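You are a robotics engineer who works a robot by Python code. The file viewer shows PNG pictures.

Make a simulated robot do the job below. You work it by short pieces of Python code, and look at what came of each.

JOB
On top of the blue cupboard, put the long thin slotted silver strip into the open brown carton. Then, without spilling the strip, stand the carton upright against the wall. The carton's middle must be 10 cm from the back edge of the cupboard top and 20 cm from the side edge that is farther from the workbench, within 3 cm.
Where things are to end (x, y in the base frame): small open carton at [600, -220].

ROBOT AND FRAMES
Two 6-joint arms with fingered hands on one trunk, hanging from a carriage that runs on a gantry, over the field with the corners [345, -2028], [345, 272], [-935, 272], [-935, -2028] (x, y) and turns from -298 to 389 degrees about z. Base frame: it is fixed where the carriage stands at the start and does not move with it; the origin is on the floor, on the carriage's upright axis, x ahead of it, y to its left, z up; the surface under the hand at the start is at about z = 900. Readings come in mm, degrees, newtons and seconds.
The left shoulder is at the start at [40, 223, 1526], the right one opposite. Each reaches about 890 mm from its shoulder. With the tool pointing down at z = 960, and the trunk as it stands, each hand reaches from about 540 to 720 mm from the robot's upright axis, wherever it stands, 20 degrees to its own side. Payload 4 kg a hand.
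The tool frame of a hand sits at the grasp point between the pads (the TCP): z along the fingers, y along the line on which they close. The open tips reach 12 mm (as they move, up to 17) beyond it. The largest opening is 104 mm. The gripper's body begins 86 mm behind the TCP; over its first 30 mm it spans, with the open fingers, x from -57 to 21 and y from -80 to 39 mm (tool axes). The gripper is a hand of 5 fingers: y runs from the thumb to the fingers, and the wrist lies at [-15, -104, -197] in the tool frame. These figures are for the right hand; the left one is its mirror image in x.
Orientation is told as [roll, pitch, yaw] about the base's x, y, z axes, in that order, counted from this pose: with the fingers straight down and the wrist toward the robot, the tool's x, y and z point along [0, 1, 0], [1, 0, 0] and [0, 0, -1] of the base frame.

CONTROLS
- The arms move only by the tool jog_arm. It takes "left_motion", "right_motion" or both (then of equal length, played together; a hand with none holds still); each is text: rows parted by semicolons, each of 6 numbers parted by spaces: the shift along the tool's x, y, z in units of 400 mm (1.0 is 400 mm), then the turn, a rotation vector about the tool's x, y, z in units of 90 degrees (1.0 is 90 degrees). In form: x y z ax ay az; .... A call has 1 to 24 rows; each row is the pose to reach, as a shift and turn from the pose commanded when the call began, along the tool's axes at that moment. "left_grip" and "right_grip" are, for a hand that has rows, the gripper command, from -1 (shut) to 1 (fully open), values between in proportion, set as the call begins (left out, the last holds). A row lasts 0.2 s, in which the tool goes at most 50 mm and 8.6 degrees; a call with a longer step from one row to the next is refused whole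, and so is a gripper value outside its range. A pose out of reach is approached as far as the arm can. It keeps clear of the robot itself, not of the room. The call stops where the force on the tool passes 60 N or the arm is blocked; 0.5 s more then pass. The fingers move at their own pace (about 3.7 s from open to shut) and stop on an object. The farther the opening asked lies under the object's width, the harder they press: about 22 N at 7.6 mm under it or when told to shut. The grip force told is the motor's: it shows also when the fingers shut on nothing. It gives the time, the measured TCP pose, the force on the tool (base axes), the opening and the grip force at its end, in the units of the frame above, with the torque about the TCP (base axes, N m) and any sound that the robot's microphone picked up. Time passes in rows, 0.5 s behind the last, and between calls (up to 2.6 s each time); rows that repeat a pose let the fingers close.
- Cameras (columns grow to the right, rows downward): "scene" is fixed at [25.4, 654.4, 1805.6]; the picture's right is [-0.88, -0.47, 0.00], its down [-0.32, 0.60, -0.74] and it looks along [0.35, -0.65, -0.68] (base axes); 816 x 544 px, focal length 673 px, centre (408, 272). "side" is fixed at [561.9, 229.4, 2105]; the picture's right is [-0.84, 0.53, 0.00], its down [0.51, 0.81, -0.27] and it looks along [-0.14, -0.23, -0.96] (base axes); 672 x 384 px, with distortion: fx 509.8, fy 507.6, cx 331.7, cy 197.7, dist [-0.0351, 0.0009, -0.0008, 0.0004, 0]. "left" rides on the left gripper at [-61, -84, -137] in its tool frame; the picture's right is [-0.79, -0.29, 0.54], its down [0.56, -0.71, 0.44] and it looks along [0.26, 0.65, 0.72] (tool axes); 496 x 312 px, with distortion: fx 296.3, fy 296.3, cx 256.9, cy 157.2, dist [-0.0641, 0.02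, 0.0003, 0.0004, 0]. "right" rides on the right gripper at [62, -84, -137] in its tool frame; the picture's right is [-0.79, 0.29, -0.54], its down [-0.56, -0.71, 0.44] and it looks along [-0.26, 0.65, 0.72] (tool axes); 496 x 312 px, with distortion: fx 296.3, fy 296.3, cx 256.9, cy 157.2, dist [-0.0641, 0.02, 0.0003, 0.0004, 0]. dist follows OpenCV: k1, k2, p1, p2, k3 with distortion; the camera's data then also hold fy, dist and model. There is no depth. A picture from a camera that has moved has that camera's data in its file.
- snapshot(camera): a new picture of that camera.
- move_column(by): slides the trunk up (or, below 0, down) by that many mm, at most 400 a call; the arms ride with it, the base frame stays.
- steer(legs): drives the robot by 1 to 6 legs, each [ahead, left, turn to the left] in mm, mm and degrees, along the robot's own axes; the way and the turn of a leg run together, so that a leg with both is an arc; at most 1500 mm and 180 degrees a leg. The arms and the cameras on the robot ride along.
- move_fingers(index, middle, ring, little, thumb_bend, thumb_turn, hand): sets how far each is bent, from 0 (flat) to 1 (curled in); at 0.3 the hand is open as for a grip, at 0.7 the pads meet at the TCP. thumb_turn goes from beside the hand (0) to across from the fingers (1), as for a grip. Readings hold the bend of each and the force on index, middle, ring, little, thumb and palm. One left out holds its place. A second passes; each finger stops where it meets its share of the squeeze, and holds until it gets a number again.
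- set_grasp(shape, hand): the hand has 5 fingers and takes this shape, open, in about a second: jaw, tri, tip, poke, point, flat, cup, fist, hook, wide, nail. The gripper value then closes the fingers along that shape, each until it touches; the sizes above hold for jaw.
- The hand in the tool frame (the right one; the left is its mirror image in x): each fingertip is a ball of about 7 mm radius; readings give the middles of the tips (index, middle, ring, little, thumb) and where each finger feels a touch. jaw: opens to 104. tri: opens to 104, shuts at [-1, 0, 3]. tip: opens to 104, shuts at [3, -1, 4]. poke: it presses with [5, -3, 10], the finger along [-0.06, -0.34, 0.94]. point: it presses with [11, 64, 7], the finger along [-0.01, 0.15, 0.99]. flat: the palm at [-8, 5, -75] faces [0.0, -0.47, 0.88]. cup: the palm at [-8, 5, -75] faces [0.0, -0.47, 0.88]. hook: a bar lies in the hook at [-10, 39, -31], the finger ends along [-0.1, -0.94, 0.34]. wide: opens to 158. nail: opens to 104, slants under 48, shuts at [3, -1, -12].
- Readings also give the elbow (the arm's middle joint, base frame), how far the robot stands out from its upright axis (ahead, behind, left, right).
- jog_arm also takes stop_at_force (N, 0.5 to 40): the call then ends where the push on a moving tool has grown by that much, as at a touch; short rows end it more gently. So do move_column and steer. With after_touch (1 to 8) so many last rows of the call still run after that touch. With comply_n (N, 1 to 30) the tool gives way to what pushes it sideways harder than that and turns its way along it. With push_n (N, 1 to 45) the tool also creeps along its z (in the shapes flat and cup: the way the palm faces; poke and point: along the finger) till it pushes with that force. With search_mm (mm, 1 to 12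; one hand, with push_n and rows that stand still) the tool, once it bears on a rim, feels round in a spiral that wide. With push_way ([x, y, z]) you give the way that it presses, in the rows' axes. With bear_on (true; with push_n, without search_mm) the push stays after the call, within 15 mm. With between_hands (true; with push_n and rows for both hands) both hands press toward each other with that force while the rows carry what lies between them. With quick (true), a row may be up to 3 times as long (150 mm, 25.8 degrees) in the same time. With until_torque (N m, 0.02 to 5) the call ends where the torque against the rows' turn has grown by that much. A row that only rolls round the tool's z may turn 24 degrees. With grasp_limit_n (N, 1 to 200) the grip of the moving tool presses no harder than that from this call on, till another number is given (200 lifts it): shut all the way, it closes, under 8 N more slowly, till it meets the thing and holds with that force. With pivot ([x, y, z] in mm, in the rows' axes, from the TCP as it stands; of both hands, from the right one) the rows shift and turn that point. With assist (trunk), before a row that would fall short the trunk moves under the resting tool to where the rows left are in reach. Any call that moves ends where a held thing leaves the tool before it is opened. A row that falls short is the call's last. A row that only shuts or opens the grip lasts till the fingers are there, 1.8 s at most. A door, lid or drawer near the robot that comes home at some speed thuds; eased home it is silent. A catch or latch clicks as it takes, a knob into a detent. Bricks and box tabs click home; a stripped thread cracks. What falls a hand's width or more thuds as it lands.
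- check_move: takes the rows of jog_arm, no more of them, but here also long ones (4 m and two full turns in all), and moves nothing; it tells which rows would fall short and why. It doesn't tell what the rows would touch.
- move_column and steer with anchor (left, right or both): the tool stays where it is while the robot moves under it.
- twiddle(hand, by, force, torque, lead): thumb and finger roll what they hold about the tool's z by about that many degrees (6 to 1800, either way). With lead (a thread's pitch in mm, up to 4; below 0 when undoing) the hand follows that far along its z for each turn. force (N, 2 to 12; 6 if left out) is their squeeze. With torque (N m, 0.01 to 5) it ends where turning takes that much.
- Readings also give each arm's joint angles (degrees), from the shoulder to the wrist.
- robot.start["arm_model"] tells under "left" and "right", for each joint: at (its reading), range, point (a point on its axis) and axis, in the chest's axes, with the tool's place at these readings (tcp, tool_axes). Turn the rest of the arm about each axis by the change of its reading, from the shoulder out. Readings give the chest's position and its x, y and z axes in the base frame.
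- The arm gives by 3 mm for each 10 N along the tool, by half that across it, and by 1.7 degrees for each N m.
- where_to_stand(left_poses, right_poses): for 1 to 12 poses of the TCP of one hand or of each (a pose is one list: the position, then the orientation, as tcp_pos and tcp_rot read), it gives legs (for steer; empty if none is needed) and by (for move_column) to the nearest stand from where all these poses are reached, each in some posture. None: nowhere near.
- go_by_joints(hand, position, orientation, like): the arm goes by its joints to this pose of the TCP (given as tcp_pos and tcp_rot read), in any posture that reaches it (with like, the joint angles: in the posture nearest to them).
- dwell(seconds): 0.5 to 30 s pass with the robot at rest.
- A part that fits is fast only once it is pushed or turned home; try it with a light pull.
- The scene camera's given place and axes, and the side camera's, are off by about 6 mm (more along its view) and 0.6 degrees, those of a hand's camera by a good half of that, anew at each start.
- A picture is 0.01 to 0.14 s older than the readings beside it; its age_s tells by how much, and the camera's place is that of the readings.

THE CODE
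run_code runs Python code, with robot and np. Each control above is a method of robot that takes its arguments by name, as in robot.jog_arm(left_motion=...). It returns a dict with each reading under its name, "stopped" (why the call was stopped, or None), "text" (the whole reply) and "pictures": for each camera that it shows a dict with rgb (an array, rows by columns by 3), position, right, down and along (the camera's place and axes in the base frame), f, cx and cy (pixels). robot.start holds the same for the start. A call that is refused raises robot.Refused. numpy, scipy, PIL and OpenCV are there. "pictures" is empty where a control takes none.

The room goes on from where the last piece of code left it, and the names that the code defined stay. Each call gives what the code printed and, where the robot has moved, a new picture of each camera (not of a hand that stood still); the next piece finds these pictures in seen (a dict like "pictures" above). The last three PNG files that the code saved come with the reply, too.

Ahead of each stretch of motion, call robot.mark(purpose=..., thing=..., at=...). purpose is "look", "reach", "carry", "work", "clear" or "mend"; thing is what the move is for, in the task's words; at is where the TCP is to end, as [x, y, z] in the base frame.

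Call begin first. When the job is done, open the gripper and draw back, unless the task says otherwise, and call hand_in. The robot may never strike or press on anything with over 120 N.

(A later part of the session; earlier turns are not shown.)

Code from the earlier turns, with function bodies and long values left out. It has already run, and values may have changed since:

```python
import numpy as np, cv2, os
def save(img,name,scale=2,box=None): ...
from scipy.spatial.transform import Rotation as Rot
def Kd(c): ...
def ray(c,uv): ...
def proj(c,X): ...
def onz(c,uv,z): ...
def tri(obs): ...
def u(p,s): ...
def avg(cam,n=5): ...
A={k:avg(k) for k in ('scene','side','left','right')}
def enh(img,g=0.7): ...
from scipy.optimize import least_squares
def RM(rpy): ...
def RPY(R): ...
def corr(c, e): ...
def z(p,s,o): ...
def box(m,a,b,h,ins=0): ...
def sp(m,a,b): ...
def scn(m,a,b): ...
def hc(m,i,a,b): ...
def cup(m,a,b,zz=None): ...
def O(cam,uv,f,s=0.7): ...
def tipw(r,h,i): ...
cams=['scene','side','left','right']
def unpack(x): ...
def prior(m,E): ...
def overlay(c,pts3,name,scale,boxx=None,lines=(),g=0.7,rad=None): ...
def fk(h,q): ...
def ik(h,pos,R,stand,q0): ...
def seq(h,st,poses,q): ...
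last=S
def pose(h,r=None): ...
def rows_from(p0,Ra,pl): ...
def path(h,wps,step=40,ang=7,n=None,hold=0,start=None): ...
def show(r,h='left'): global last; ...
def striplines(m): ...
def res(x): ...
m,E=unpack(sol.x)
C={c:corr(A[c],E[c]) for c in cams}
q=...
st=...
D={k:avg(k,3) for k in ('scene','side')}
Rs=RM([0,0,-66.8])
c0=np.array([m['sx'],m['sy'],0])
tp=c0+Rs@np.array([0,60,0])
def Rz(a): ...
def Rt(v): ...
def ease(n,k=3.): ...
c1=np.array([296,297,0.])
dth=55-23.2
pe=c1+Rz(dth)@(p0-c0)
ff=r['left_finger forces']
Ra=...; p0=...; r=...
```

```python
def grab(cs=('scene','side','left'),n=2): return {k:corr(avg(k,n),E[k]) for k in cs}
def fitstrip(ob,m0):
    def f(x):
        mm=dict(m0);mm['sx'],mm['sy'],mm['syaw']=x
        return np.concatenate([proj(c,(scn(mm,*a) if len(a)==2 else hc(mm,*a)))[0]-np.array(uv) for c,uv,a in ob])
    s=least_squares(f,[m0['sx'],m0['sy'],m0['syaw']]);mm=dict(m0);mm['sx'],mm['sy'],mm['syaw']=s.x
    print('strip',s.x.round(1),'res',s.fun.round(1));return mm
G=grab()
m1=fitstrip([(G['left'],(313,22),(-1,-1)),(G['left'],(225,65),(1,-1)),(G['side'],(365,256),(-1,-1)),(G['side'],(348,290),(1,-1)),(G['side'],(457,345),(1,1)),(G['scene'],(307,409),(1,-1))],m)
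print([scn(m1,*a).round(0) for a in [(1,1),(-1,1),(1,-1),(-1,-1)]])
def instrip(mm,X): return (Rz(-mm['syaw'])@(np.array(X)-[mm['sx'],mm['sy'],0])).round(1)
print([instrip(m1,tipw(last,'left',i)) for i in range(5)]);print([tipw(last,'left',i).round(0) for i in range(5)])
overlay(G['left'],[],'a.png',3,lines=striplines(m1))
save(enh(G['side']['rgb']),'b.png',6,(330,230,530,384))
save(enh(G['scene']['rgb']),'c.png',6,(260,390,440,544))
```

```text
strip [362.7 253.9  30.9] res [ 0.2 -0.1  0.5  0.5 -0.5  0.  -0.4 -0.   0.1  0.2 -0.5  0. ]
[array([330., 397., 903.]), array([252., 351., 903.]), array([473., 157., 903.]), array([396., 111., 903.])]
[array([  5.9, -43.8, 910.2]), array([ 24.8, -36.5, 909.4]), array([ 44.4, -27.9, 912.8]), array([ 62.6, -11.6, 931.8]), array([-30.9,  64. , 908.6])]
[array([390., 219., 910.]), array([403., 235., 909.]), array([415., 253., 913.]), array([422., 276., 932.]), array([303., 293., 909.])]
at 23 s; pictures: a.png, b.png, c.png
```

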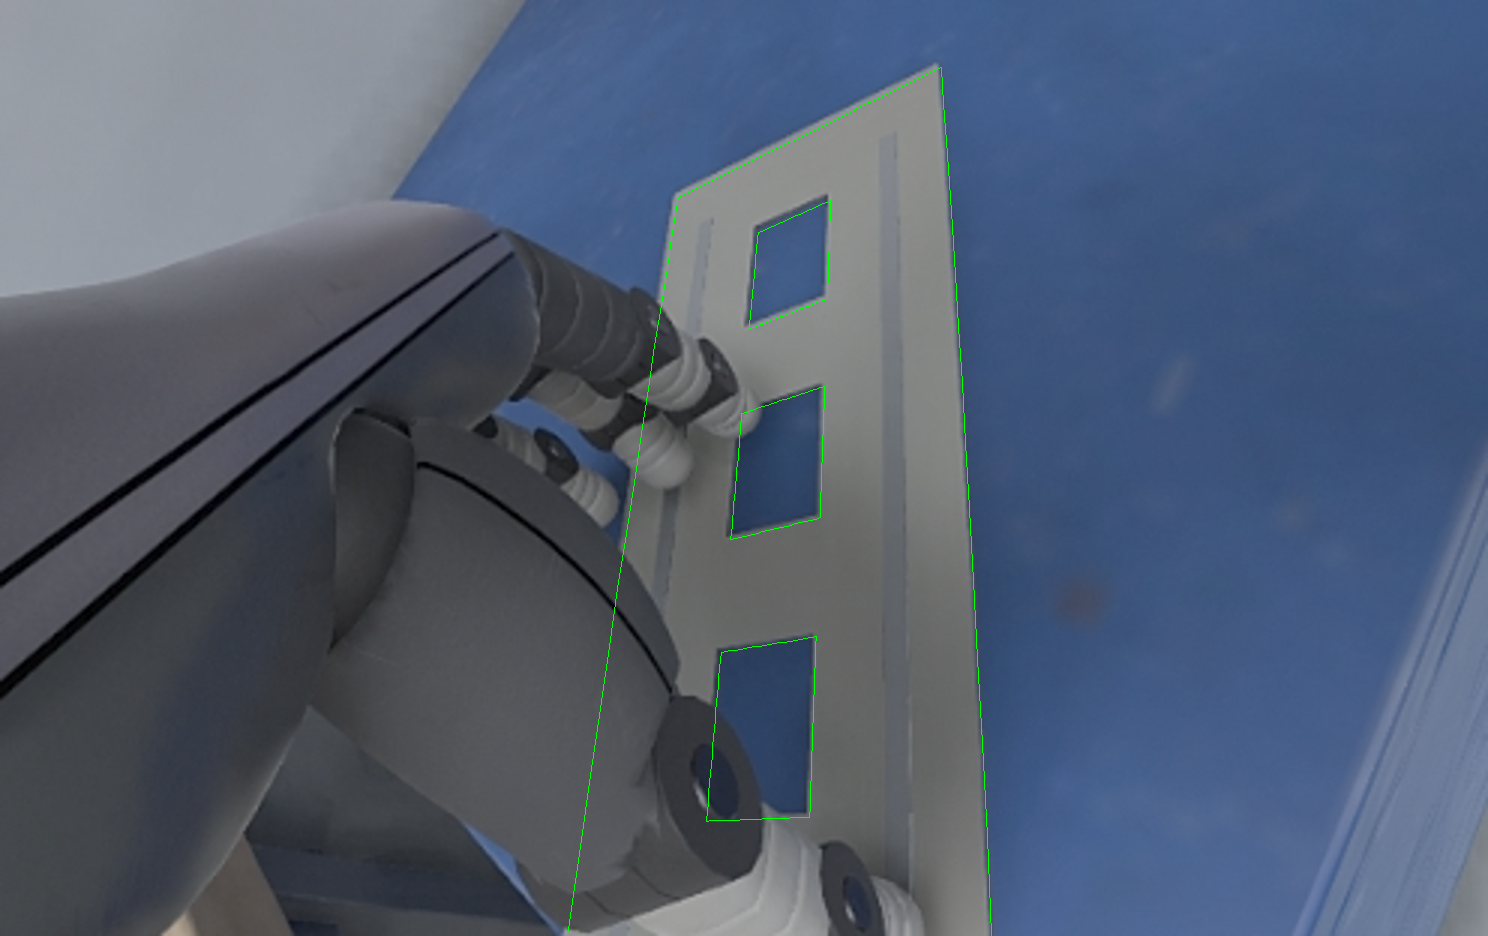

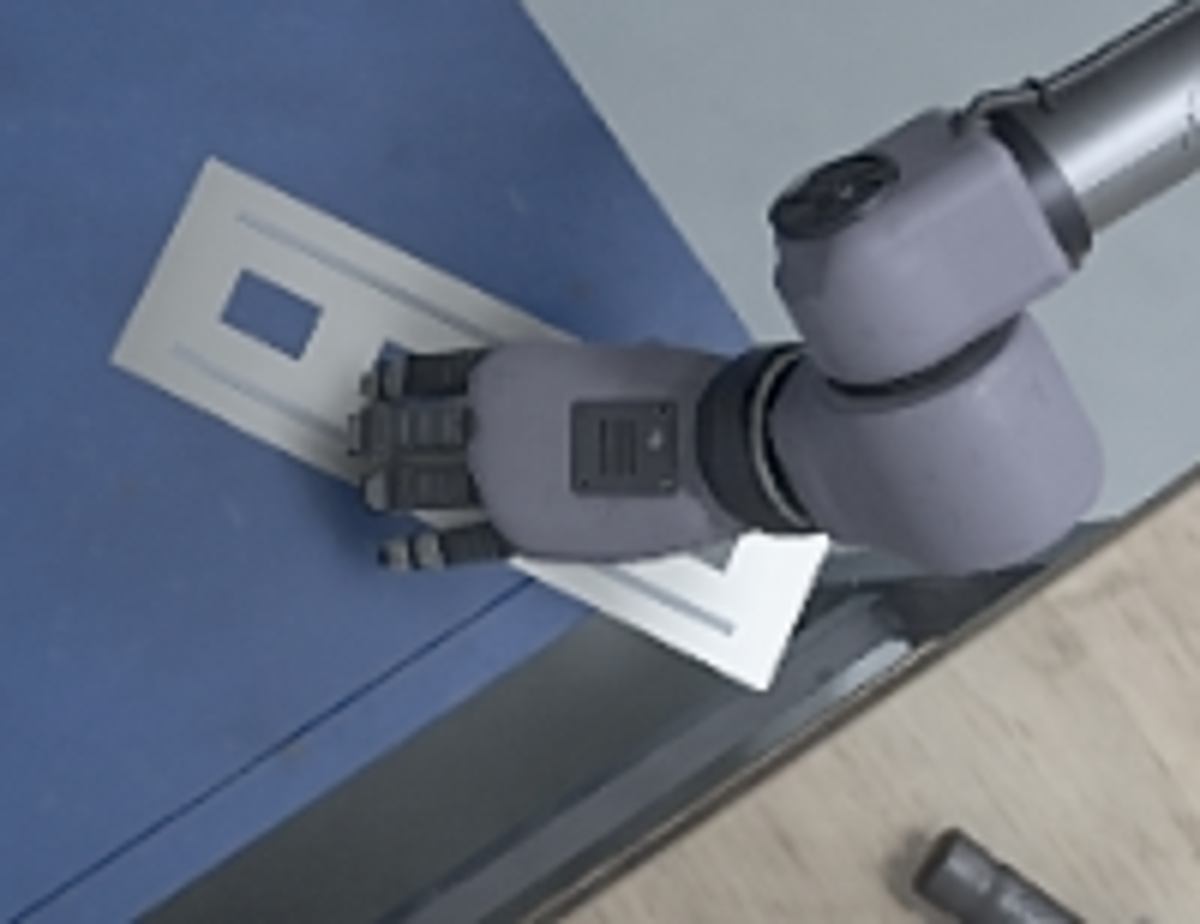

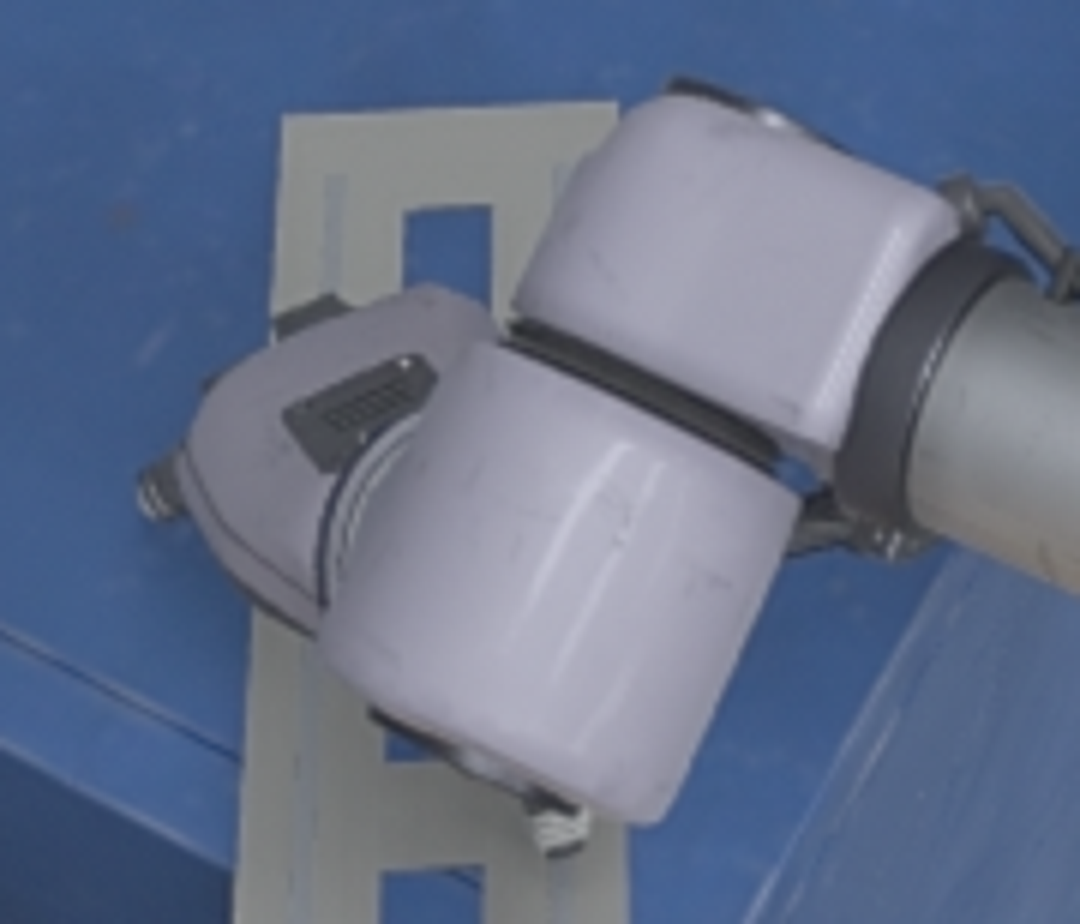

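```python
Rs=RM([0,0,m1['syaw']-90]);c0=np.array([m1['sx'],m1['sy'],0])
tp=c0+Rs@np.array([-2,44,0])
robot.mark(purpose='mend',thing='long thin slotted silver strip',at=[float(tp[0]),float(tp[1]),904])
p0,Ra=pose('left')
r=robot.jog_arm(left_motion=path('left',[(p0+[1,-1,8],Ra),(tp+[0,0,920],Rs)],step=12,ang=6));show(r)
r=robot.move_fingers(index=0.17,middle=0.18,ring=0.16,little=0.16,thumb_bend=0.2,hand='left');show(r)
print([instrip(m1,tipw(last,'left',i)) for i in range(5)])
```

```text
t 25.2 stopped None
   left_tcp_pos [380.6, 216.9, 919.4]
   left_tcp_rot [-0.4, 0.1, -59.2]
   left_force [0.8, -0.2, 0.4]
   left_moment [-0.01, 0.0, -0.04]
   left_opening 96.6
   left_finger_force 0.1
   left_shape jaw
   left_bend [0.31, 0.3, 0.3, 0.31, 0.33, 0.98]
   left_finger forces [0.0, 0.1, 0.0, 0.0, 0.0, 0.0]
   left_fingertips [[-10.9, 58.0, 3.1], [9.3, 59.0, 4.1], [30.7, 59.2, 1.0], [54.6, 52.5, -17.2], [0.0, -59.2, 2.4]]
   left_joint angles [-6.1, 6.7, 0.0, 95.7, 39.5, -71.7, -64.0]
   left_elbow [31.1, 263.4, 1182.8]
   left joints allow a turn about the tool's z of [110.0, -60.0]
   robot x, y, heading [-0.3, 0.1, 0.2]
   chest position [0.5, 0.9, 1525.9]
t 26.5 stopped None
   left_tcp_pos [380.6, 217.0, 919.5]
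   left_tcp_rot [-0.5, 0.1, -59.1]
   left_force [-0.3, 0.9, -0.7]
   left_mean force [0.15, -0.3, 0.19]
   left_moment [0.03, -0.02, 0.03]
   left_opening 128.9
   left_finger_force 0.0
   left_shape fingers
   left_bend [0.18, 0.18, 0.16, 0.26, 0.22, 0.98]
   left_finger forces [0.0, 0.0, 0.0, 0.0, 0.0, 0.1]
   left_fingertips [[-12.9, 75.5, -6.4], [10.0, 79.9, -0.3], [32.7, 78.7, -7.9], [54.9, 57.3, -19.7], [0.6, -66.3, -0.2]]
   left_joint angles [-6.2, 6.7, 0.0, 95.7, 39.5, -71.6, -63.9]
   left_elbow [31.1, 263.4, 1182.8]
   robot x, y, heading [-0.3, 0.1, 0.2]
   chest position [0.5, 0.9, 1525.9]
[array([ -16.4, -116.3,  925.9]), array([   6.5, -120.7,  919.6]), array([  29.2, -119.5,  927. ]), array([ 51.5, -98.1, 938.6]), array([ -3. ,  25.5, 919.8])]
at 26 s; pictures: scene, left, side
```

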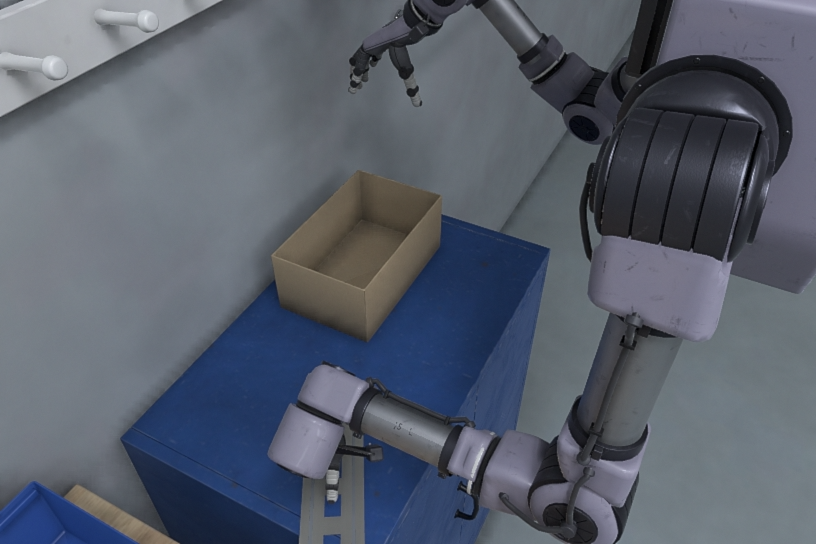

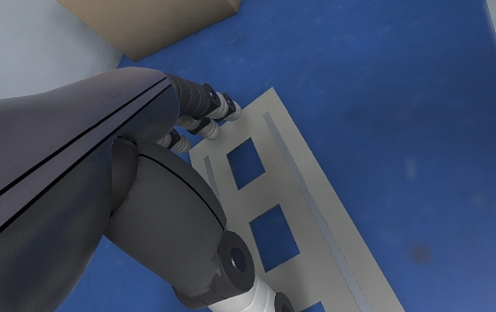

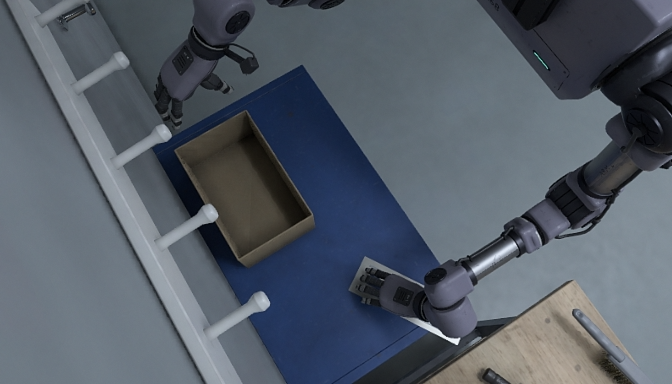

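```python
p0,Ra=pose('left')
dth=55-m1['syaw'];pe=c1+Rz(dth)@(p0-c0)
robot.mark(purpose='work',thing='long thin slotted silver strip',at=[float(pe[0]),float(pe[1]),908])
r=robot.jog_arm(left_motion=rows_from(p0,Ra,[(p0-[0,0,3],Rs),(p0-[0,0,5],Rs)]+[(p0-[0,0,6],Rs)]*3),push_n=9);show(r)
ff=r['left_finger forces']
if ff[4]>0.5 and ff[1]>0.5:
    p0,Ra=pose('left')
    pl=[(c0+(c1-c0)*s+Rz(dth*s)@(p0-c0),Rz(dth*s)@Ra) for s in 0.6*ease(8,2)]
    r=robot.jog_arm(left_motion=rows_from(p0,Ra,pl),push_n=9);show(r)
```

```text
t 28.0 stopped None
   left_tcp_pos [382.7, 219.3, 906.3]
   left_tcp_rot [0.3, 0.0, -59.0]
   left_force [-2.1, 0.9, 11.1]
   left_mean force [-1.23, -0.38, 9.57]
   left_moment [0.04, 0.0, -0.06]
   left_opening 128.5
   left_finger_force 5.6
   left_shape fingers
   left_bend [0.18, 0.17, 0.16, 0.15, 0.06, 0.97]
   left_finger forces [0.0, 4.6, 0.0, 0.0, 6.6, 0.1]
   left_fingertips [[-12.9, 75.5, -6.4], [10.0, 80.3, -0.8], [32.7, 78.7, -7.9], [57.6, 64.9, -24.7], [0.5, -66.5, -1.0]]
   left_touch [None, [8.9, 84.1, 3.9], None, None, [-0.2, -67.0, 3.7]]
   left_joint angles [-5.8, 6.3, 0.0, 93.0, 39.5, -69.3, -65.9]
   left_elbow [35.3, 261.2, 1184.6]
   left joints allow a turn about the tool's z of [110.0, -70.0]
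   robot x, y, heading [-0.3, 0.1, 0.2]
   chest position [0.5, 1.2, 1526.0]
t 29.9 stopped stopped in row 7 (left hand): the held thing left the tool; the commanded pose is now the measured one
   left_tcp_pos [361.6, 242.4, 909.6]
   left_tcp_rot [0.1, 1.0, -48.8]
   left_force [0.0, -0.7, 2.6]
   left_moment [0.05, 0.03, -0.04]
   left_opening 119.8
   left_finger_force 1.1
   left_shape fingers
   left_bend [0.18, 0.18, 0.16, 0.15, 0.33, 0.98]
   left_finger forces [0.0, 0.2, 0.1, 0.0, 2.0, 0.1]
   left_fingertips [[-12.9, 75.5, -6.4], [10.0, 79.9, -1.0], [32.7, 78.7, -7.9], [57.6, 64.9, -24.7], [0.0, -58.0, 1.8]]
   left_touch [None, None, None, None, [-0.2, -58.1, 7.2]]
   left_joint angles [-11.8, 8.5, 0.0, 98.5, 37.1, -63.6, -55.2]
   left_elbow [0.6, 272.5, 1187.6]
   left joints allow a turn about the tool's z of [120.0, -70.0]
   robot x, y, heading [-0.3, 0.1, 0.2]
   chest position [0.5, 1.0, 1525.8]
at 30 s; pictures: scene, left, side
```

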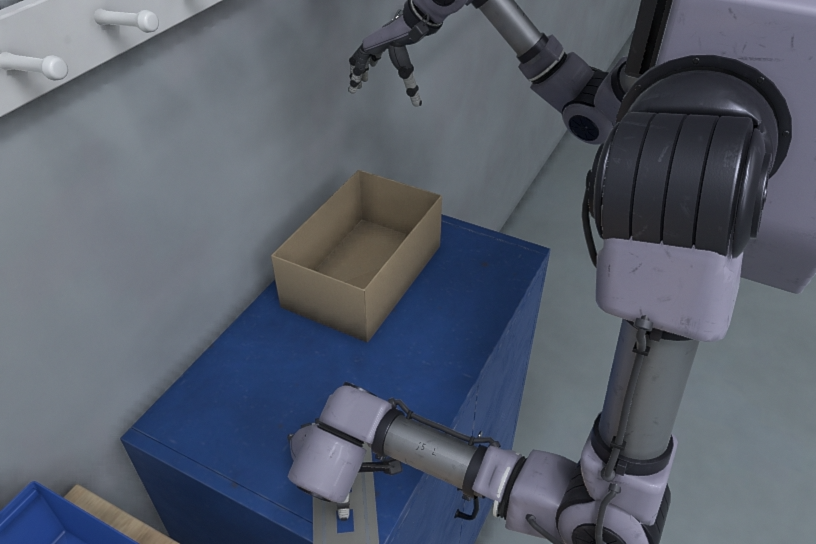

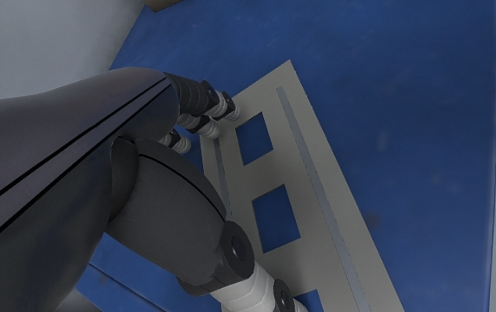

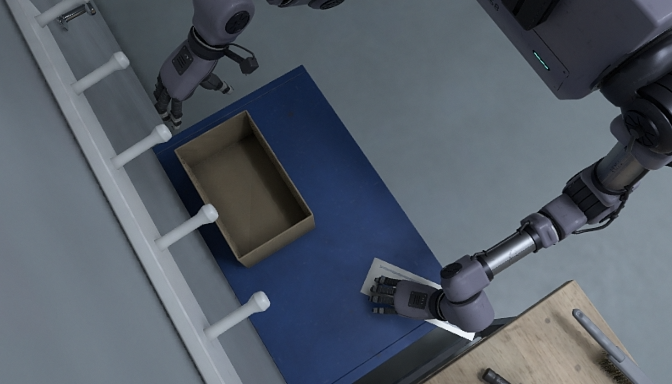

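```python
G=grab()
m2=fitstrip([(G['left'],(289.5,59),(-1,-1)),(G['side'],(374.5,258),(-1,-1)),(G['side'],(360,292),(1,-1)),(G['side'],(473,340),(1,1))],m1)
print([scn(m2,*a).round(0) for a in [(1,1),(-1,1),(1,-1),(-1,-1)]])
print([instrip(m2,tipw(last,'left',i)) for i in range(5)]);print([tipw(last,'left',i).round(0) for i in range(5)])
overlay(G['left'],[],'a.png',3,lines=striplines(m2))
overlay(G['side'],[],'b.png',6,(330,230,530,384),lines=striplines(m2))
print(last['text'])
```

```text
strip [333.7 267.4  34.3] res [-0.7 -0.4  0.8 -1.   0.7 -0.   0.2  0.4]
[array([292., 408., 903.]), array([218., 357., 903.]), array([450., 177., 903.]), array([375., 127., 903.])]
[array([   5.3, -112.9,  914.7]), array([  28.5, -114.4,  909.2]), array([  50.9, -110.6,  916.2]), array([ 74. , -94.2, 933.3]), array([  2. ,  21.3, 908.8])]
[array([402., 177., 915.]), array([422., 189., 909.]), array([438., 205., 916.]), array([448., 231., 933.]), array([323., 286., 909.])]
time: 29.9
left_tcp_pos: [361.6, 242.4, 909.6]
left_tcp_rot: [0.1, 1.0, -48.8]
left_force: [0.0, -0.7, 2.6]
left_moment: [0.05, 0.03, -0.04]
left_opening: 119.8
left_finger_force: 1.1
left_shape: fingers
left_bend: [0.18, 0.18, 0.16, 0.15, 0.33, 0.98]
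left_finger forces: [0.0, 0.2, 0.1, 0.0, 2.0, 0.1]
left_fingertips: [[-12.9, 75.5, -6.4], [10.0, 79.9, -1.0], [32.7, 78.7, -7.9], [57.6, 64.9, -24.7], [0.0, -58.0, 1.8]]
left_touch: [-, -, -, -, [-0.2, -58.1, 7.2]]
left_joint angles: [-11.8, 8.5, 0.0, 98.5, 37.1, -63.6, -55.2]
left_elbow: [0.6, 272.5, 1187.6]
right_tcp_pos: [545.7, -252.8, 1251.6]
right_tcp_rot: [0.0, 0.0, 0.1]
right_force: [-0.7, 0.1, -0.9]
right_moment: [0.01, -0.04, 0.01]
right_opening: 103.6
right_finger_force: 0.1
right_shape: jaw
right_bend: [0.3, 0.3, 0.3, 0.3, 0.3, 0.98]
right_finger forces: [0.1, 0.1, 0.1, 0.1, 0.0, 0.0]
right_fingertips: [[11.1, 57.6, 2.8], [-9.4, 58.8, 4.8], [-30.5, 59.2, 0.4], [-55.2, 54.1, -18.5], [0.3, -59.6, 1.6]]
right_joint angles: [26.8, 23.3, 0.0, 109.3, -156.8, 97.5, -172.4]
right_elbow: [207.7, -360.4, 1255.9]
left joints allow a turn about the tool's z of: [120.0, -70.0]
trunk travel left (down, up): [-699.0, 101.0]
robot x, y, heading: [-0.3, 0.1, 0.2]
stands out: [622.0, 94.0, 379.0, 425.0]
chest position: [0.5, 1.0, 1525.8]
chest axes: [[1.0, 0.0001, 0.0], [-0.0001, 1.0, 0.0002], [0.0, -0.0002, 1.0]]
stopped in row 7 (left hand): the held thing left the tool; the commanded pose is now the measured one
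at 30 s; pictures: a.png, b.png
```

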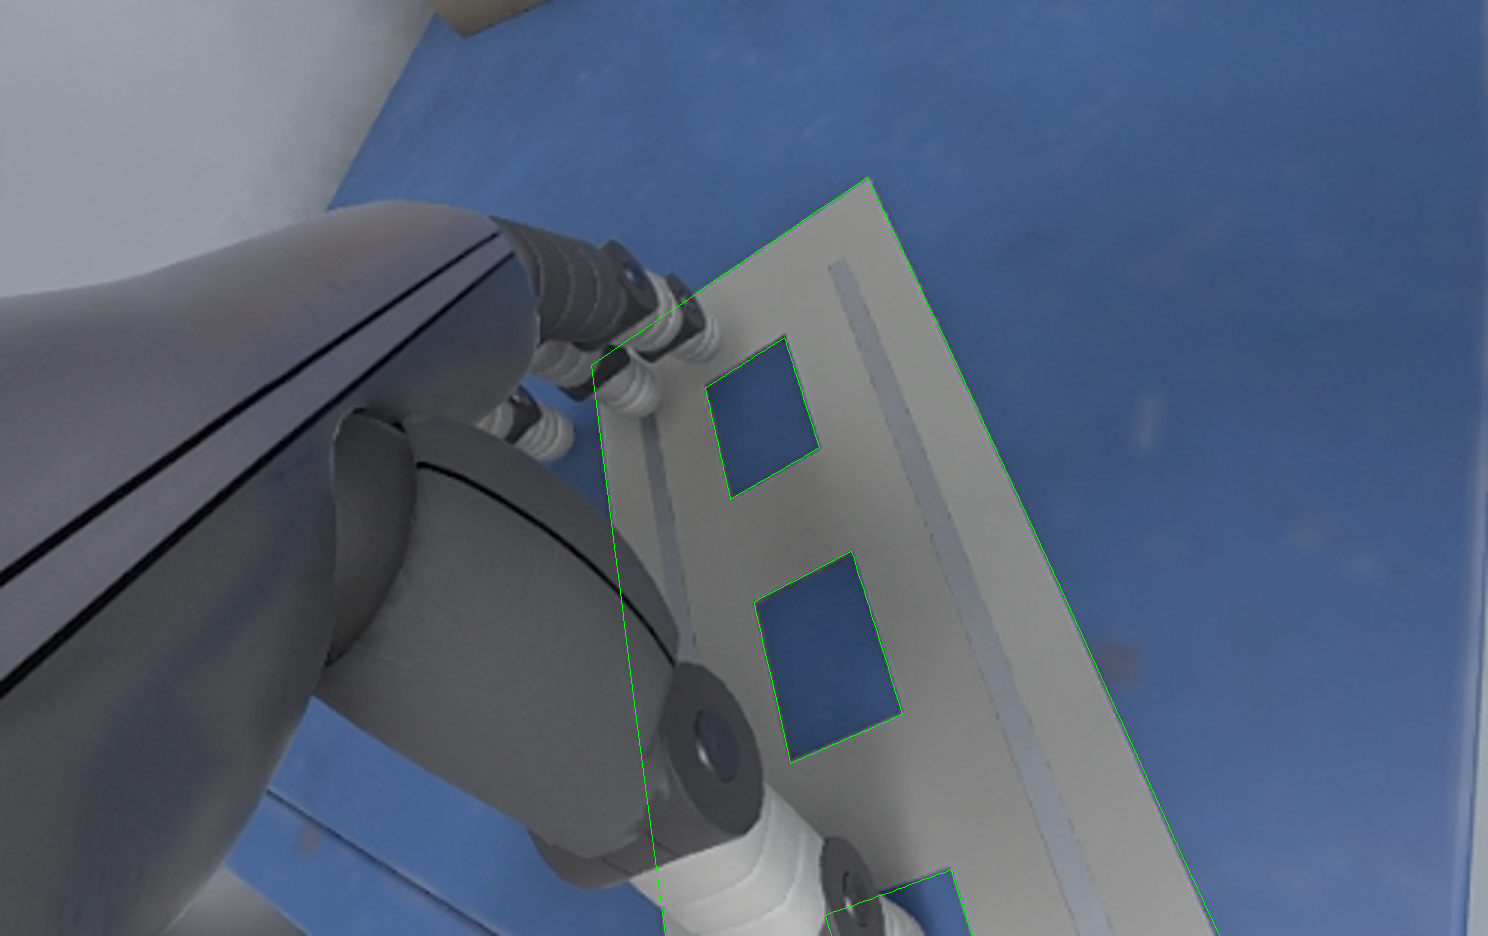

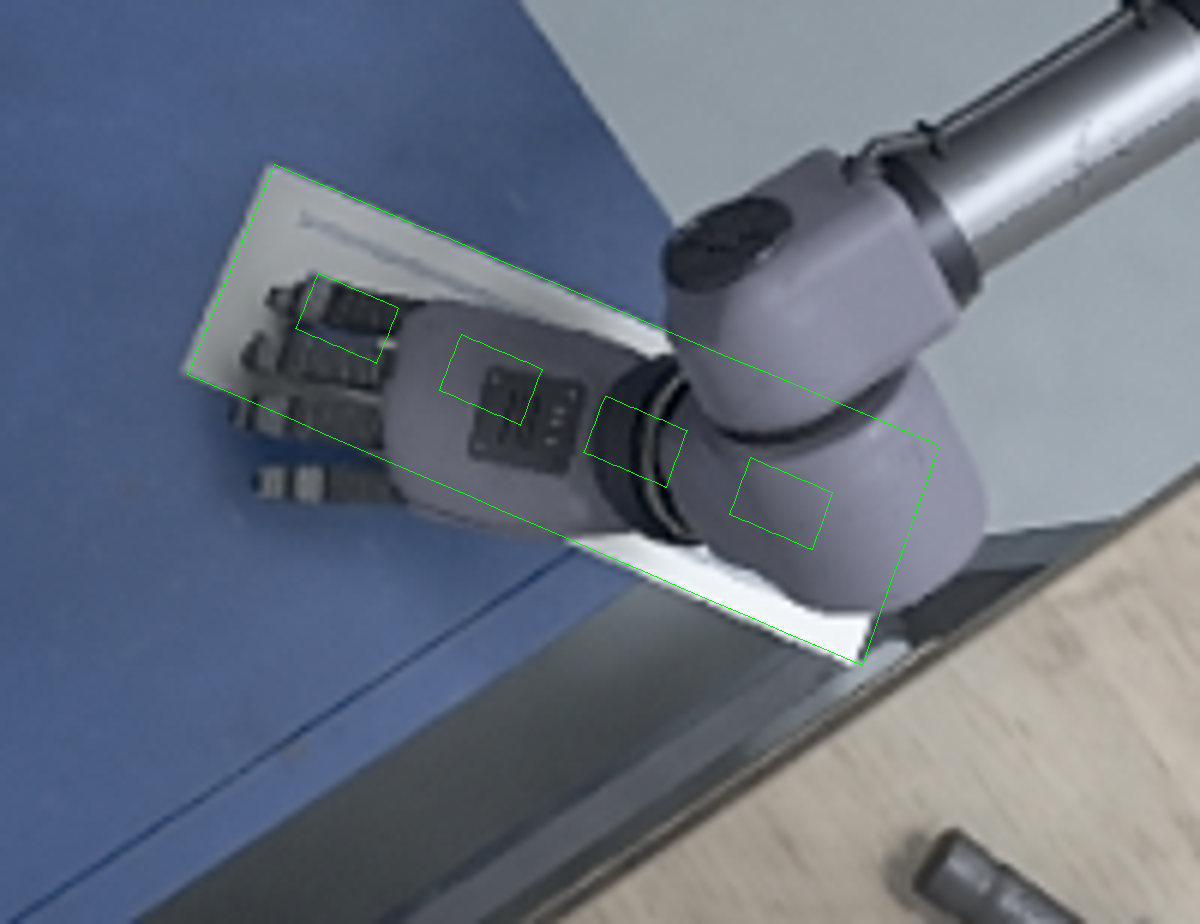

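```python
Rs=RM([0,0,m2['syaw']-90-1]);c0=np.array([m2['sx'],m2['sy'],0])
tp=c0+Rs@np.array([2,27,0])
robot.mark(purpose='mend',thing='long thin slotted silver strip',at=[float(tp[0]),float(tp[1]),900])
p0,Ra=pose('left')
r=robot.jog_arm(left_motion=path('left',[(p0+[0,0,5],Ra),(tp+[0,0,915],Rs)],step=10,ang=5));show(r)
r=robot.move_fingers(index=0.08,middle=0.04,ring=0.08,thumb_bend=0.07,hand='left');show(r)
print([instrip(m2,tipw(last,'left',i)) for i in range(5)])
```

```text
t 31.3 stopped None
   left_tcp_pos [347.7, 243.9, 913.7]
   left_tcp_rot [0.0, -0.2, -56.9]
   left_force [1.0, -0.6, 0.5]
   left_moment [-0.02, -0.01, 0.0]
   left_opening 119.1
   left_finger_force 0.0
   left_shape fingers
   left_bend [0.18, 0.18, 0.16, 0.15, 0.33, 0.98]
   left_finger forces [0.0, 0.1, 0.0, 0.0, 0.1, 0.0]
   left_fingertips [[-12.9, 75.5, -6.4], [10.0, 79.9, -1.0], [32.7, 78.7, -7.9], [57.6, 64.9, -24.7], [0.2, -56.6, 1.7]]
   left_joint angles [-12.5, 11.5, 0.0, 99.6, 43.6, -67.1, -62.6]
   left_elbow [-2.5, 290.0, 1188.6]
   left joints allow a turn about the tool's z of [90.0, -80.0]
   robot x, y, heading [-0.3, 0.1, 0.2]
   chest position [0.5, 0.8, 1525.9]
t 32.4 stopped None
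   left_tcp_pos [347.6, 244.3, 913.8]
   left_tcp_rot [0.0, -0.2, -56.9]
   left_force [-0.3, 0.3, -0.2]
   left_mean force [-0.12, -0.16, -0.01]
   left_moment [-0.01, 0.01, 0.03]
   left_opening 150.7
   left_finger_force 0.1
   left_shape fingers
   left_bend [0.06, 0.04, 0.08, 0.15, 0.09, 0.98]
   left_finger forces [0.0, 0.0, 0.0, 0.1, 0.0, 0.0]
   left_fingertips [[-13.8, 89.2, -15.7], [10.4, 100.4, -13.8], [34.4, 89.1, -14.4], [57.6, 64.9, -24.7], [2.5, -75.9, -6.0]]
   left_joint angles [-12.5, 11.5, 0.0, 99.7, 43.7, -67.1, -62.6]
   left_elbow [-2.6, 292.5, 1192.3]
   robot x, y, heading [-0.3, 0.1, 0.2]
   chest position [0.5, 0.9, 1525.9]
[array([ -17.2, -115.7,  929.8]), array([   6.8, -127.4,  928. ]), array([  31. , -116.6,  928.5]), array([ 54.7, -92.9, 938.7]), array([  2.5,  49. , 919.5])]
at 32 s; pictures: scene, left, side
```

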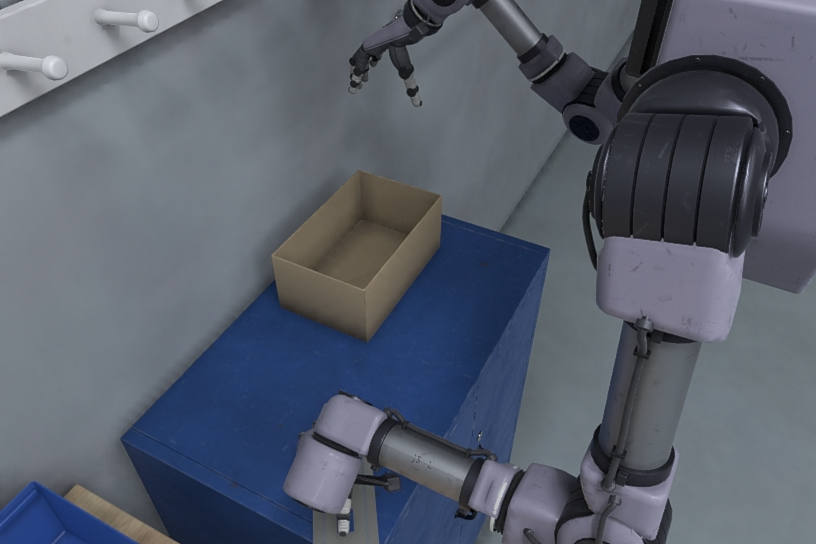

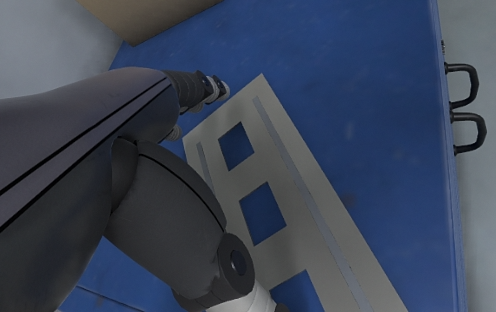

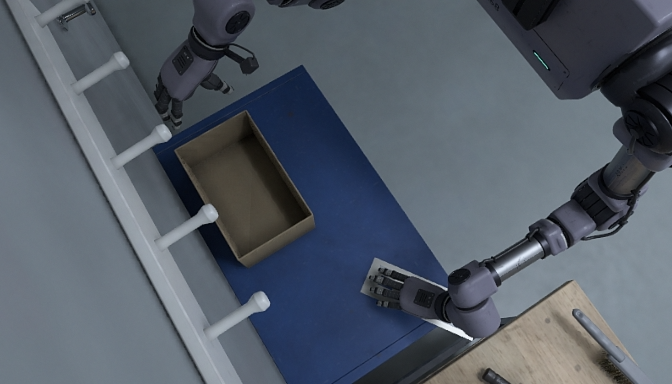

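```python
c1=np.array([298,295,0.]);dth=54-m2['syaw']
p0,Ra=pose('left');pe=c1+Rz(dth)@(p0-c0)
robot.mark(purpose='work',thing='long thin slotted silver strip',at=[float(pe[0]),float(pe[1]),899])
pl=[(p0-[0,0,3],Ra@Rt([2,0,0])),(p0-[0,0,6],Ra@Rt([3.3,0,0]))]+[(p0-[0,0,7],Ra@Rt([3.3,0,0]))]*3
r=robot.jog_arm(left_motion=rows_from(p0,Ra,pl),push_n=7);show(r)
ff=r['left_finger forces']
if ff[4]>0.5 and sum(ff[:3])>0.5:
    p0,Ra=pose('left')
    pl=[(c0+(c1-c0)*s+Rz(dth*s)@(p0-c0),Rz(dth*s)@Ra) for s in ease(10,2)]
    r=robot.jog_arm(left_motion=rows_from(p0,Ra,pl),push_n=7);show(r)
```

```text
t 33.9 stopped None
   left_tcp_pos [349.1, 245.3, 897.9]
   left_tcp_rot [0.2, 3.1, -56.8]
   left_force [-0.1, 1.2, 6.7]
   left_mean force [-0.95, 0.15, 4.8]
   left_moment [-0.09, -0.11, -0.02]
   left_opening 153.1
   left_finger_force 3.7
   left_shape fingers
   left_bend [0.04, 0.04, 0.08, 0.15, 0.07, 0.97]
   left_finger forces [0.0, 3.3, 0.4, 0.0, 3.4, 0.0]
   left_fingertips [[-15.3, 90.3, -18.9], [9.9, 101.5, -14.4], [34.4, 89.1, -14.4], [57.6, 64.9, -24.7], [1.6, -76.6, -6.2]]
   left_touch [None, [10.2, 102.1, -9.8], [34.0, 89.6, -8.7], None, [1.2, -75.7, -0.6]]
   left_joint angles [-10.7, 9.1, 0.0, 96.0, 38.9, -67.5, -63.3]
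   left_elbow [6.1, 276.8, 1187.6]
   left joints allow a turn about the tool's z of [120.0, -80.0]
   robot x, y, heading [-0.3, 0.1, 0.2]
   chest position [0.6, 1.0, 1526.0]
t 36.4 stopped None
   left_tcp_pos [320.6, 278.5, 898.1]
   left_tcp_rot [0.5, 3.2, -37.3]
   left_force [0.7, -0.4, 6.6]
   left_moment [0.07, 0.04, -0.09]
   left_opening 148.4
   left_finger_force 3.0
   left_shape fingers
   left_bend [0.09, 0.03, 0.08, 0.15, 0.18, 0.98]
   left_finger forces [0.3, 1.8, 0.0, 0.0, 4.2, 0.0]
   left_fingertips [[-13.9, 86.4, -16.3], [9.9, 101.5, -14.4], [33.9, 89.2, -16.1], [57.6, 64.9, -24.7], [2.0, -74.7, -6.3]]
   left_touch [None, [9.7, 103.3, -10.4], None, None, [2.1, -74.8, -0.4]]
   left_joint angles [-19.7, 12.0, 0.0, 101.5, 33.9, -54.8, -43.7]
   left_elbow [-44.9, 293.6, 1200.4]
   left joints allow a turn about the tool's z of [130.0, -90.0]
   robot x, y, heading [-0.3, 0.1, 0.2]
   chest position [0.8, 1.0, 1526.0]
at 36 s; pictures: scene, left, side
```

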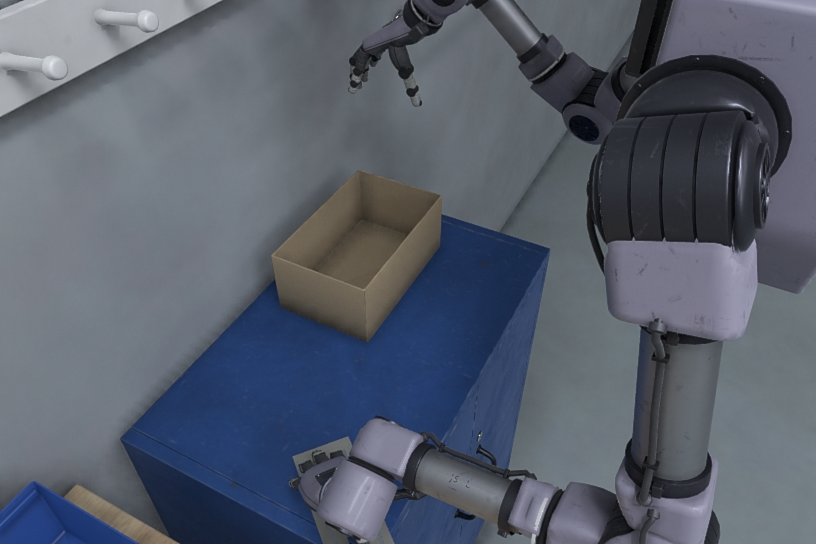

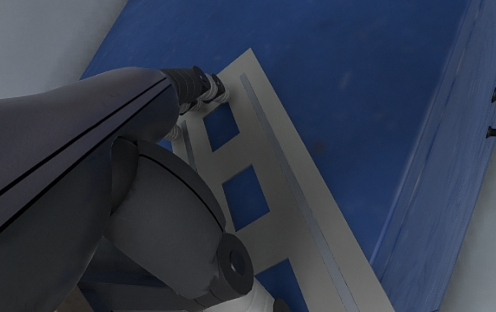

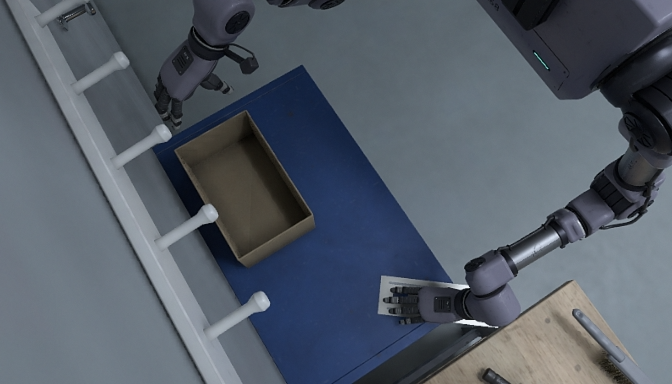

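```python
G=grab()
m3=fitstrip([(G['left'],(250.5,47),(-1,-1)),(G['side'],(381,276),(-1,-1)),(G['side'],(378,314),(1,-1)),(G['side'],(498,327),(1,1)),(G['scene'],(292.5,456),(1,-1)),(G['scene'],(347.5,437),(-1,-1))],m2)
print([scn(m3,*a).round(0) for a in [(1,1),(-1,1),(1,-1),(-1,-1)]])
cl_=[(cup(m,-1,1),cup(m,-1,-1)*[1,0,1]),(cup(m,-1,1),cup(m,1,1))]
overlay(G['left'],[],'a.png',3,lines=striplines(m3)+cl_)
overlay(G['side'],[],'b.png',6,(330,230,530,384),lines=striplines(m3)+cl_)
for s in (25,30,35,40):
    Rg=RM([0,0,m3['syaw']]);tp=sp(m3,0,s)
    print(s,[(tp+Rg@np.array(t))[:2].round(0) for t in ([-10,52,0],[0,-53,0])])
```

```text
strip [306.7 292.7  51.3] res [ 0.3  0.3  0.1 -0.8 -0.3 -0.2  0.1  0.1 -0.8  0.6  0.  -0.9]
[array([226., 415., 903.]), array([170., 345., 903.]), array([444., 241., 903.]), array([388., 170., 903.])]
25 [array([328., 343.]), array([254., 267.])]
30 [array([324., 346.]), array([250., 270.])]
35 [array([320., 349.]), array([246., 273.])]
40 [array([316., 352.]), array([242., 276.])]
at 36 s; pictures: a.png, b.png
```

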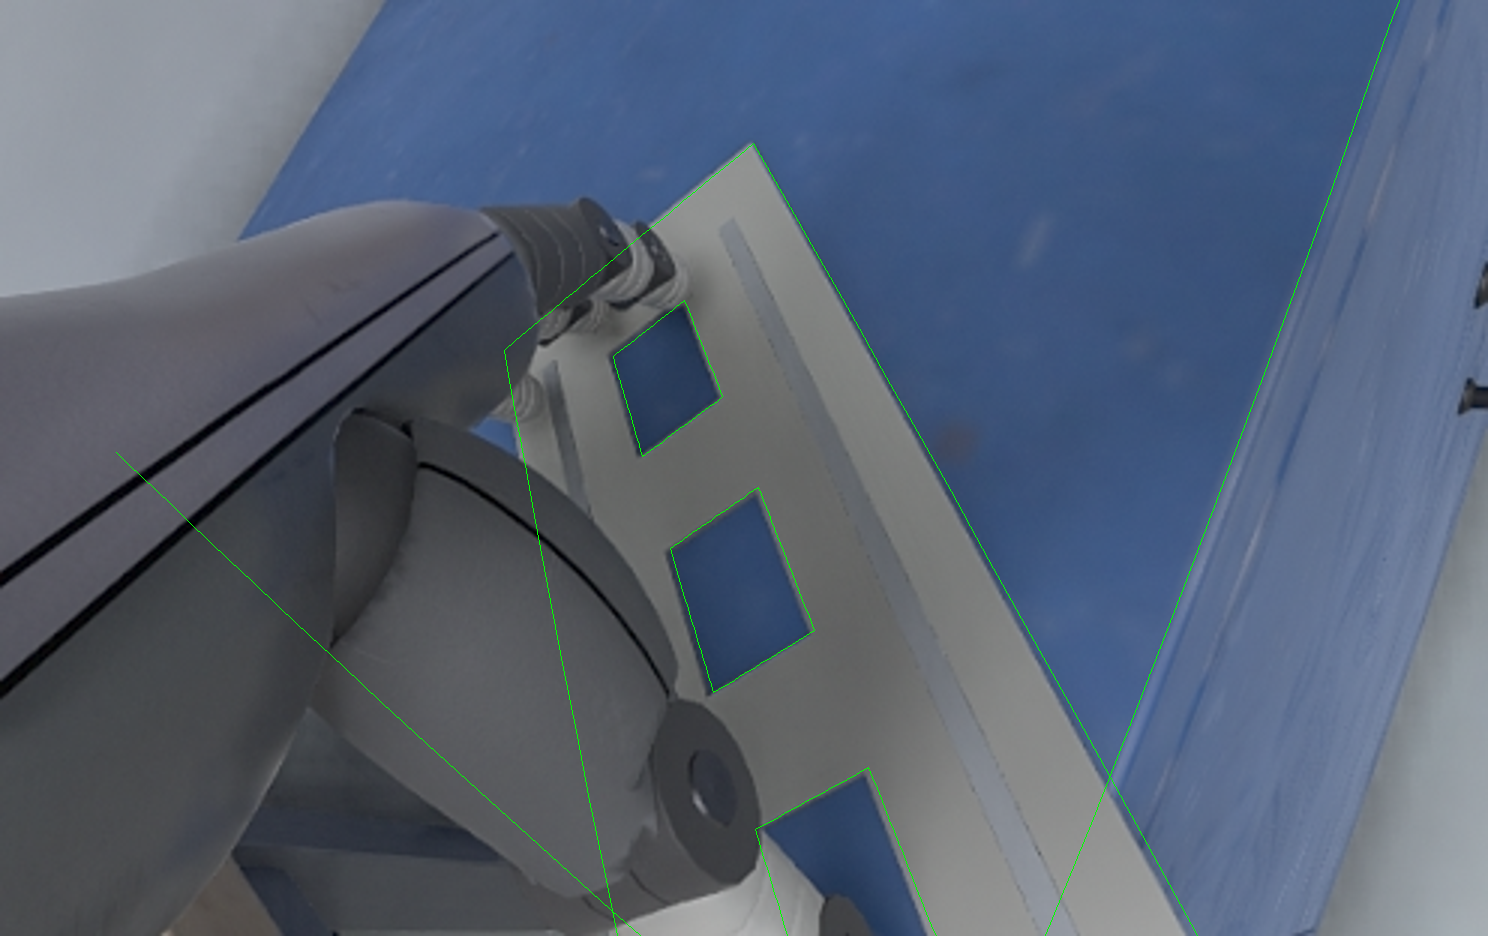

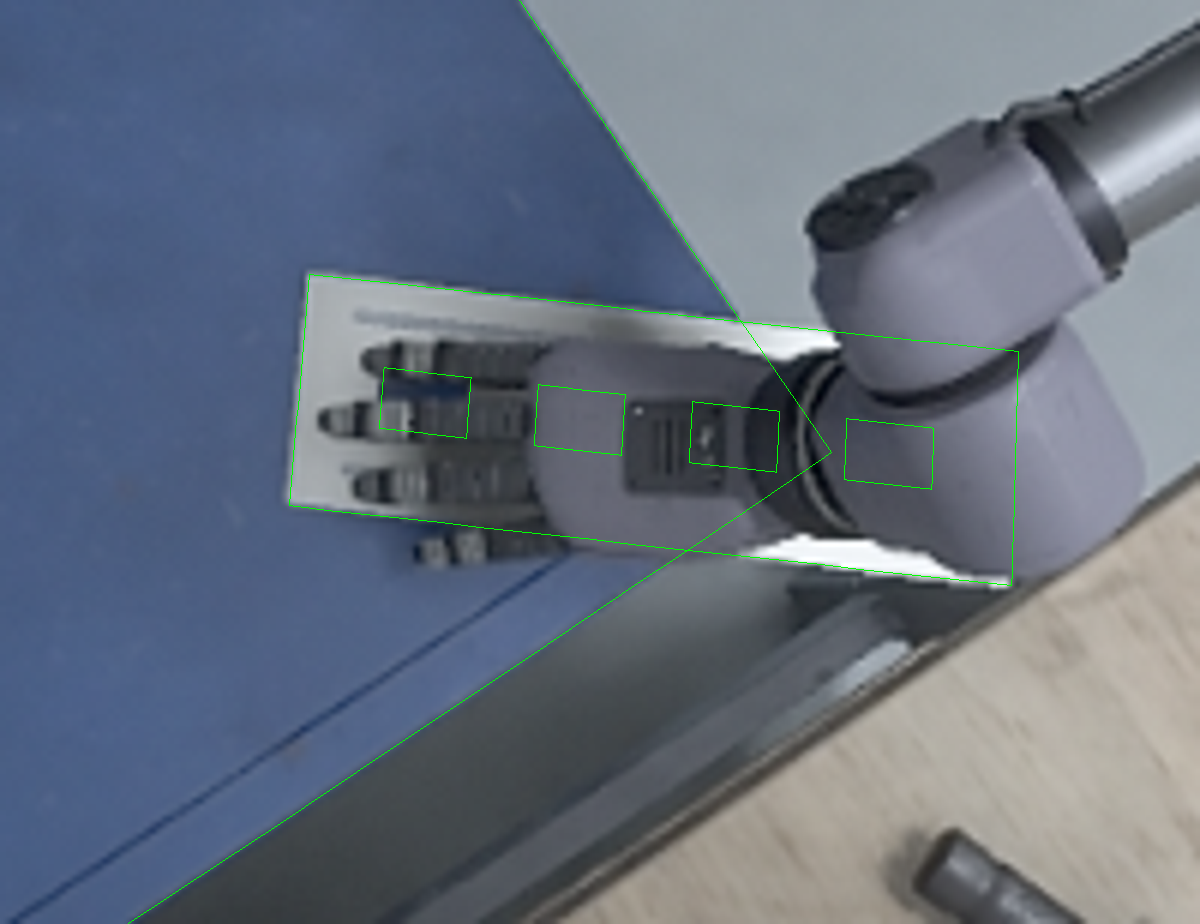

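```python
Rg=RM([0,0,m3['syaw']]);tp=sp(m3,0,41)*[1,1,0]
robot.mark(purpose='reach',thing='long thin slotted silver strip',at=[float(tp[0]),float(tp[1]),897])
p0,Ra=pose('left')
r=robot.jog_arm(left_motion=path('left',[(p0+[0,0,10],Ra),(p0+[-5,5,28],RM([0,1,-27]))],step=12,ang=6,n=4));show(r)
rows=path('left',[(tp+[0,0,928],Rg)],step=30,ang=7.5)
print(robot.check_move(left_motion=rows)['text'])
r=robot.jog_arm(left_motion=rows,left_grip=1);show(r)
G=grab()
print([instrip(m3,tipw(last,'left',i)) for i in range(5)])
overlay(G['left'],[tipw(last,'left',i) for i in range(5)],'a.png',3,lines=striplines(m3)[4:]+[(sp(m3,45,-100),sp(m3,45,140)),(sp(m3,-45,-60),sp(m3,-45,60))]+cl_[1:],rad=7)
overlay(G['side'],[],'b.png',6,(330,230,530,384),lines=striplines(m3)+cl_)
```

```text
t 37.3 stopped stopped in row 3 (left hand): the held thing left the tool; the commanded pose is now the measured one
   left_tcp_pos [317.7, 280.7, 916.2]
   left_tcp_rot [-0.3, 2.4, -33.4]
   left_force [-0.6, -0.2, 0.4]
   left_moment [-0.01, 0.02, 0.04]
   left_opening 147.9
   left_finger_force 0.0
   left_shape fingers
   left_bend [0.06, 0.04, 0.08, 0.15, 0.19, 0.98]
   left_finger forces [0.0, 0.1, 0.0, 0.0, 0.0, 0.0]
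   left_fingertips [[-13.8, 87.6, -16.0], [10.2, 101.1, -13.8], [33.9, 89.2, -16.1], [57.6, 64.9, -24.7], [0.4, -74.5, -5.0]]
   left_joint angles [-22.2, 13.0, 0.0, 105.9, 32.7, -54.3, -37.4]
   left_elbow [-57.5, 301.0, 1205.9]
   left joints allow a turn about the tool's z of [100.0, -80.0]
   robot x, y, heading [-0.3, 0.1, 0.2]
   chest position [0.3, 0.9, 1525.9]
every row is in reach
left fingertips at the last pose, as now bent (base frame): [[340.0, 378.0, 943.0], [329.0, 404.0, 942.0], [303.0, 409.0, 943.0], [270.0, 405.0, 952.0], [227.0, 261.0, 932.0]]
t 40.4 stopped None
   left_tcp_pos [274.0, 317.9, 927.6]
   left_tcp_rot [-0.2, 0.1, 51.4]
   left_force [-0.4, -0.6, -0.2]
   left_moment [-0.01, 0.02, -0.03]
   left_opening 96.1
   left_finger_force 0.0
   left_shape jaw
   left_bend [0.31, 0.3, 0.3, 0.3, 0.34, 0.97]
   left_finger forces [0.1, 0.1, 0.1, 0.0, 0.0, 0.0]
   left_fingertips [[-10.6, 58.8, 3.0], [9.7, 60.4, 3.3], [31.8, 59.2, -0.3], [55.2, 54.8, -19.5], [-0.4, -58.8, 1.8]]
   left_joint angles [-28.9, -5.0, 0.0, 101.7, -40.0, -52.6, 67.2]
   left_elbow [-98.5, 195.5, 1212.7]
   left joints allow a turn about the tool's z of [190.0, -100.0]
   robot x, y, heading [-0.3, 0.1, 0.2]
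   chest position [0.4, 0.9, 1525.9]
[array([ 58. ,  30.8, 924.5]), array([ 59.6,  51.1, 924.2]), array([ 58.4,  73.2, 927.7]), array([ 53.9,  96.6, 946.8]), array([-59.6,  40.8, 925.9])]
at 42 s; pictures: scene, left, side, a.png, b.png
```

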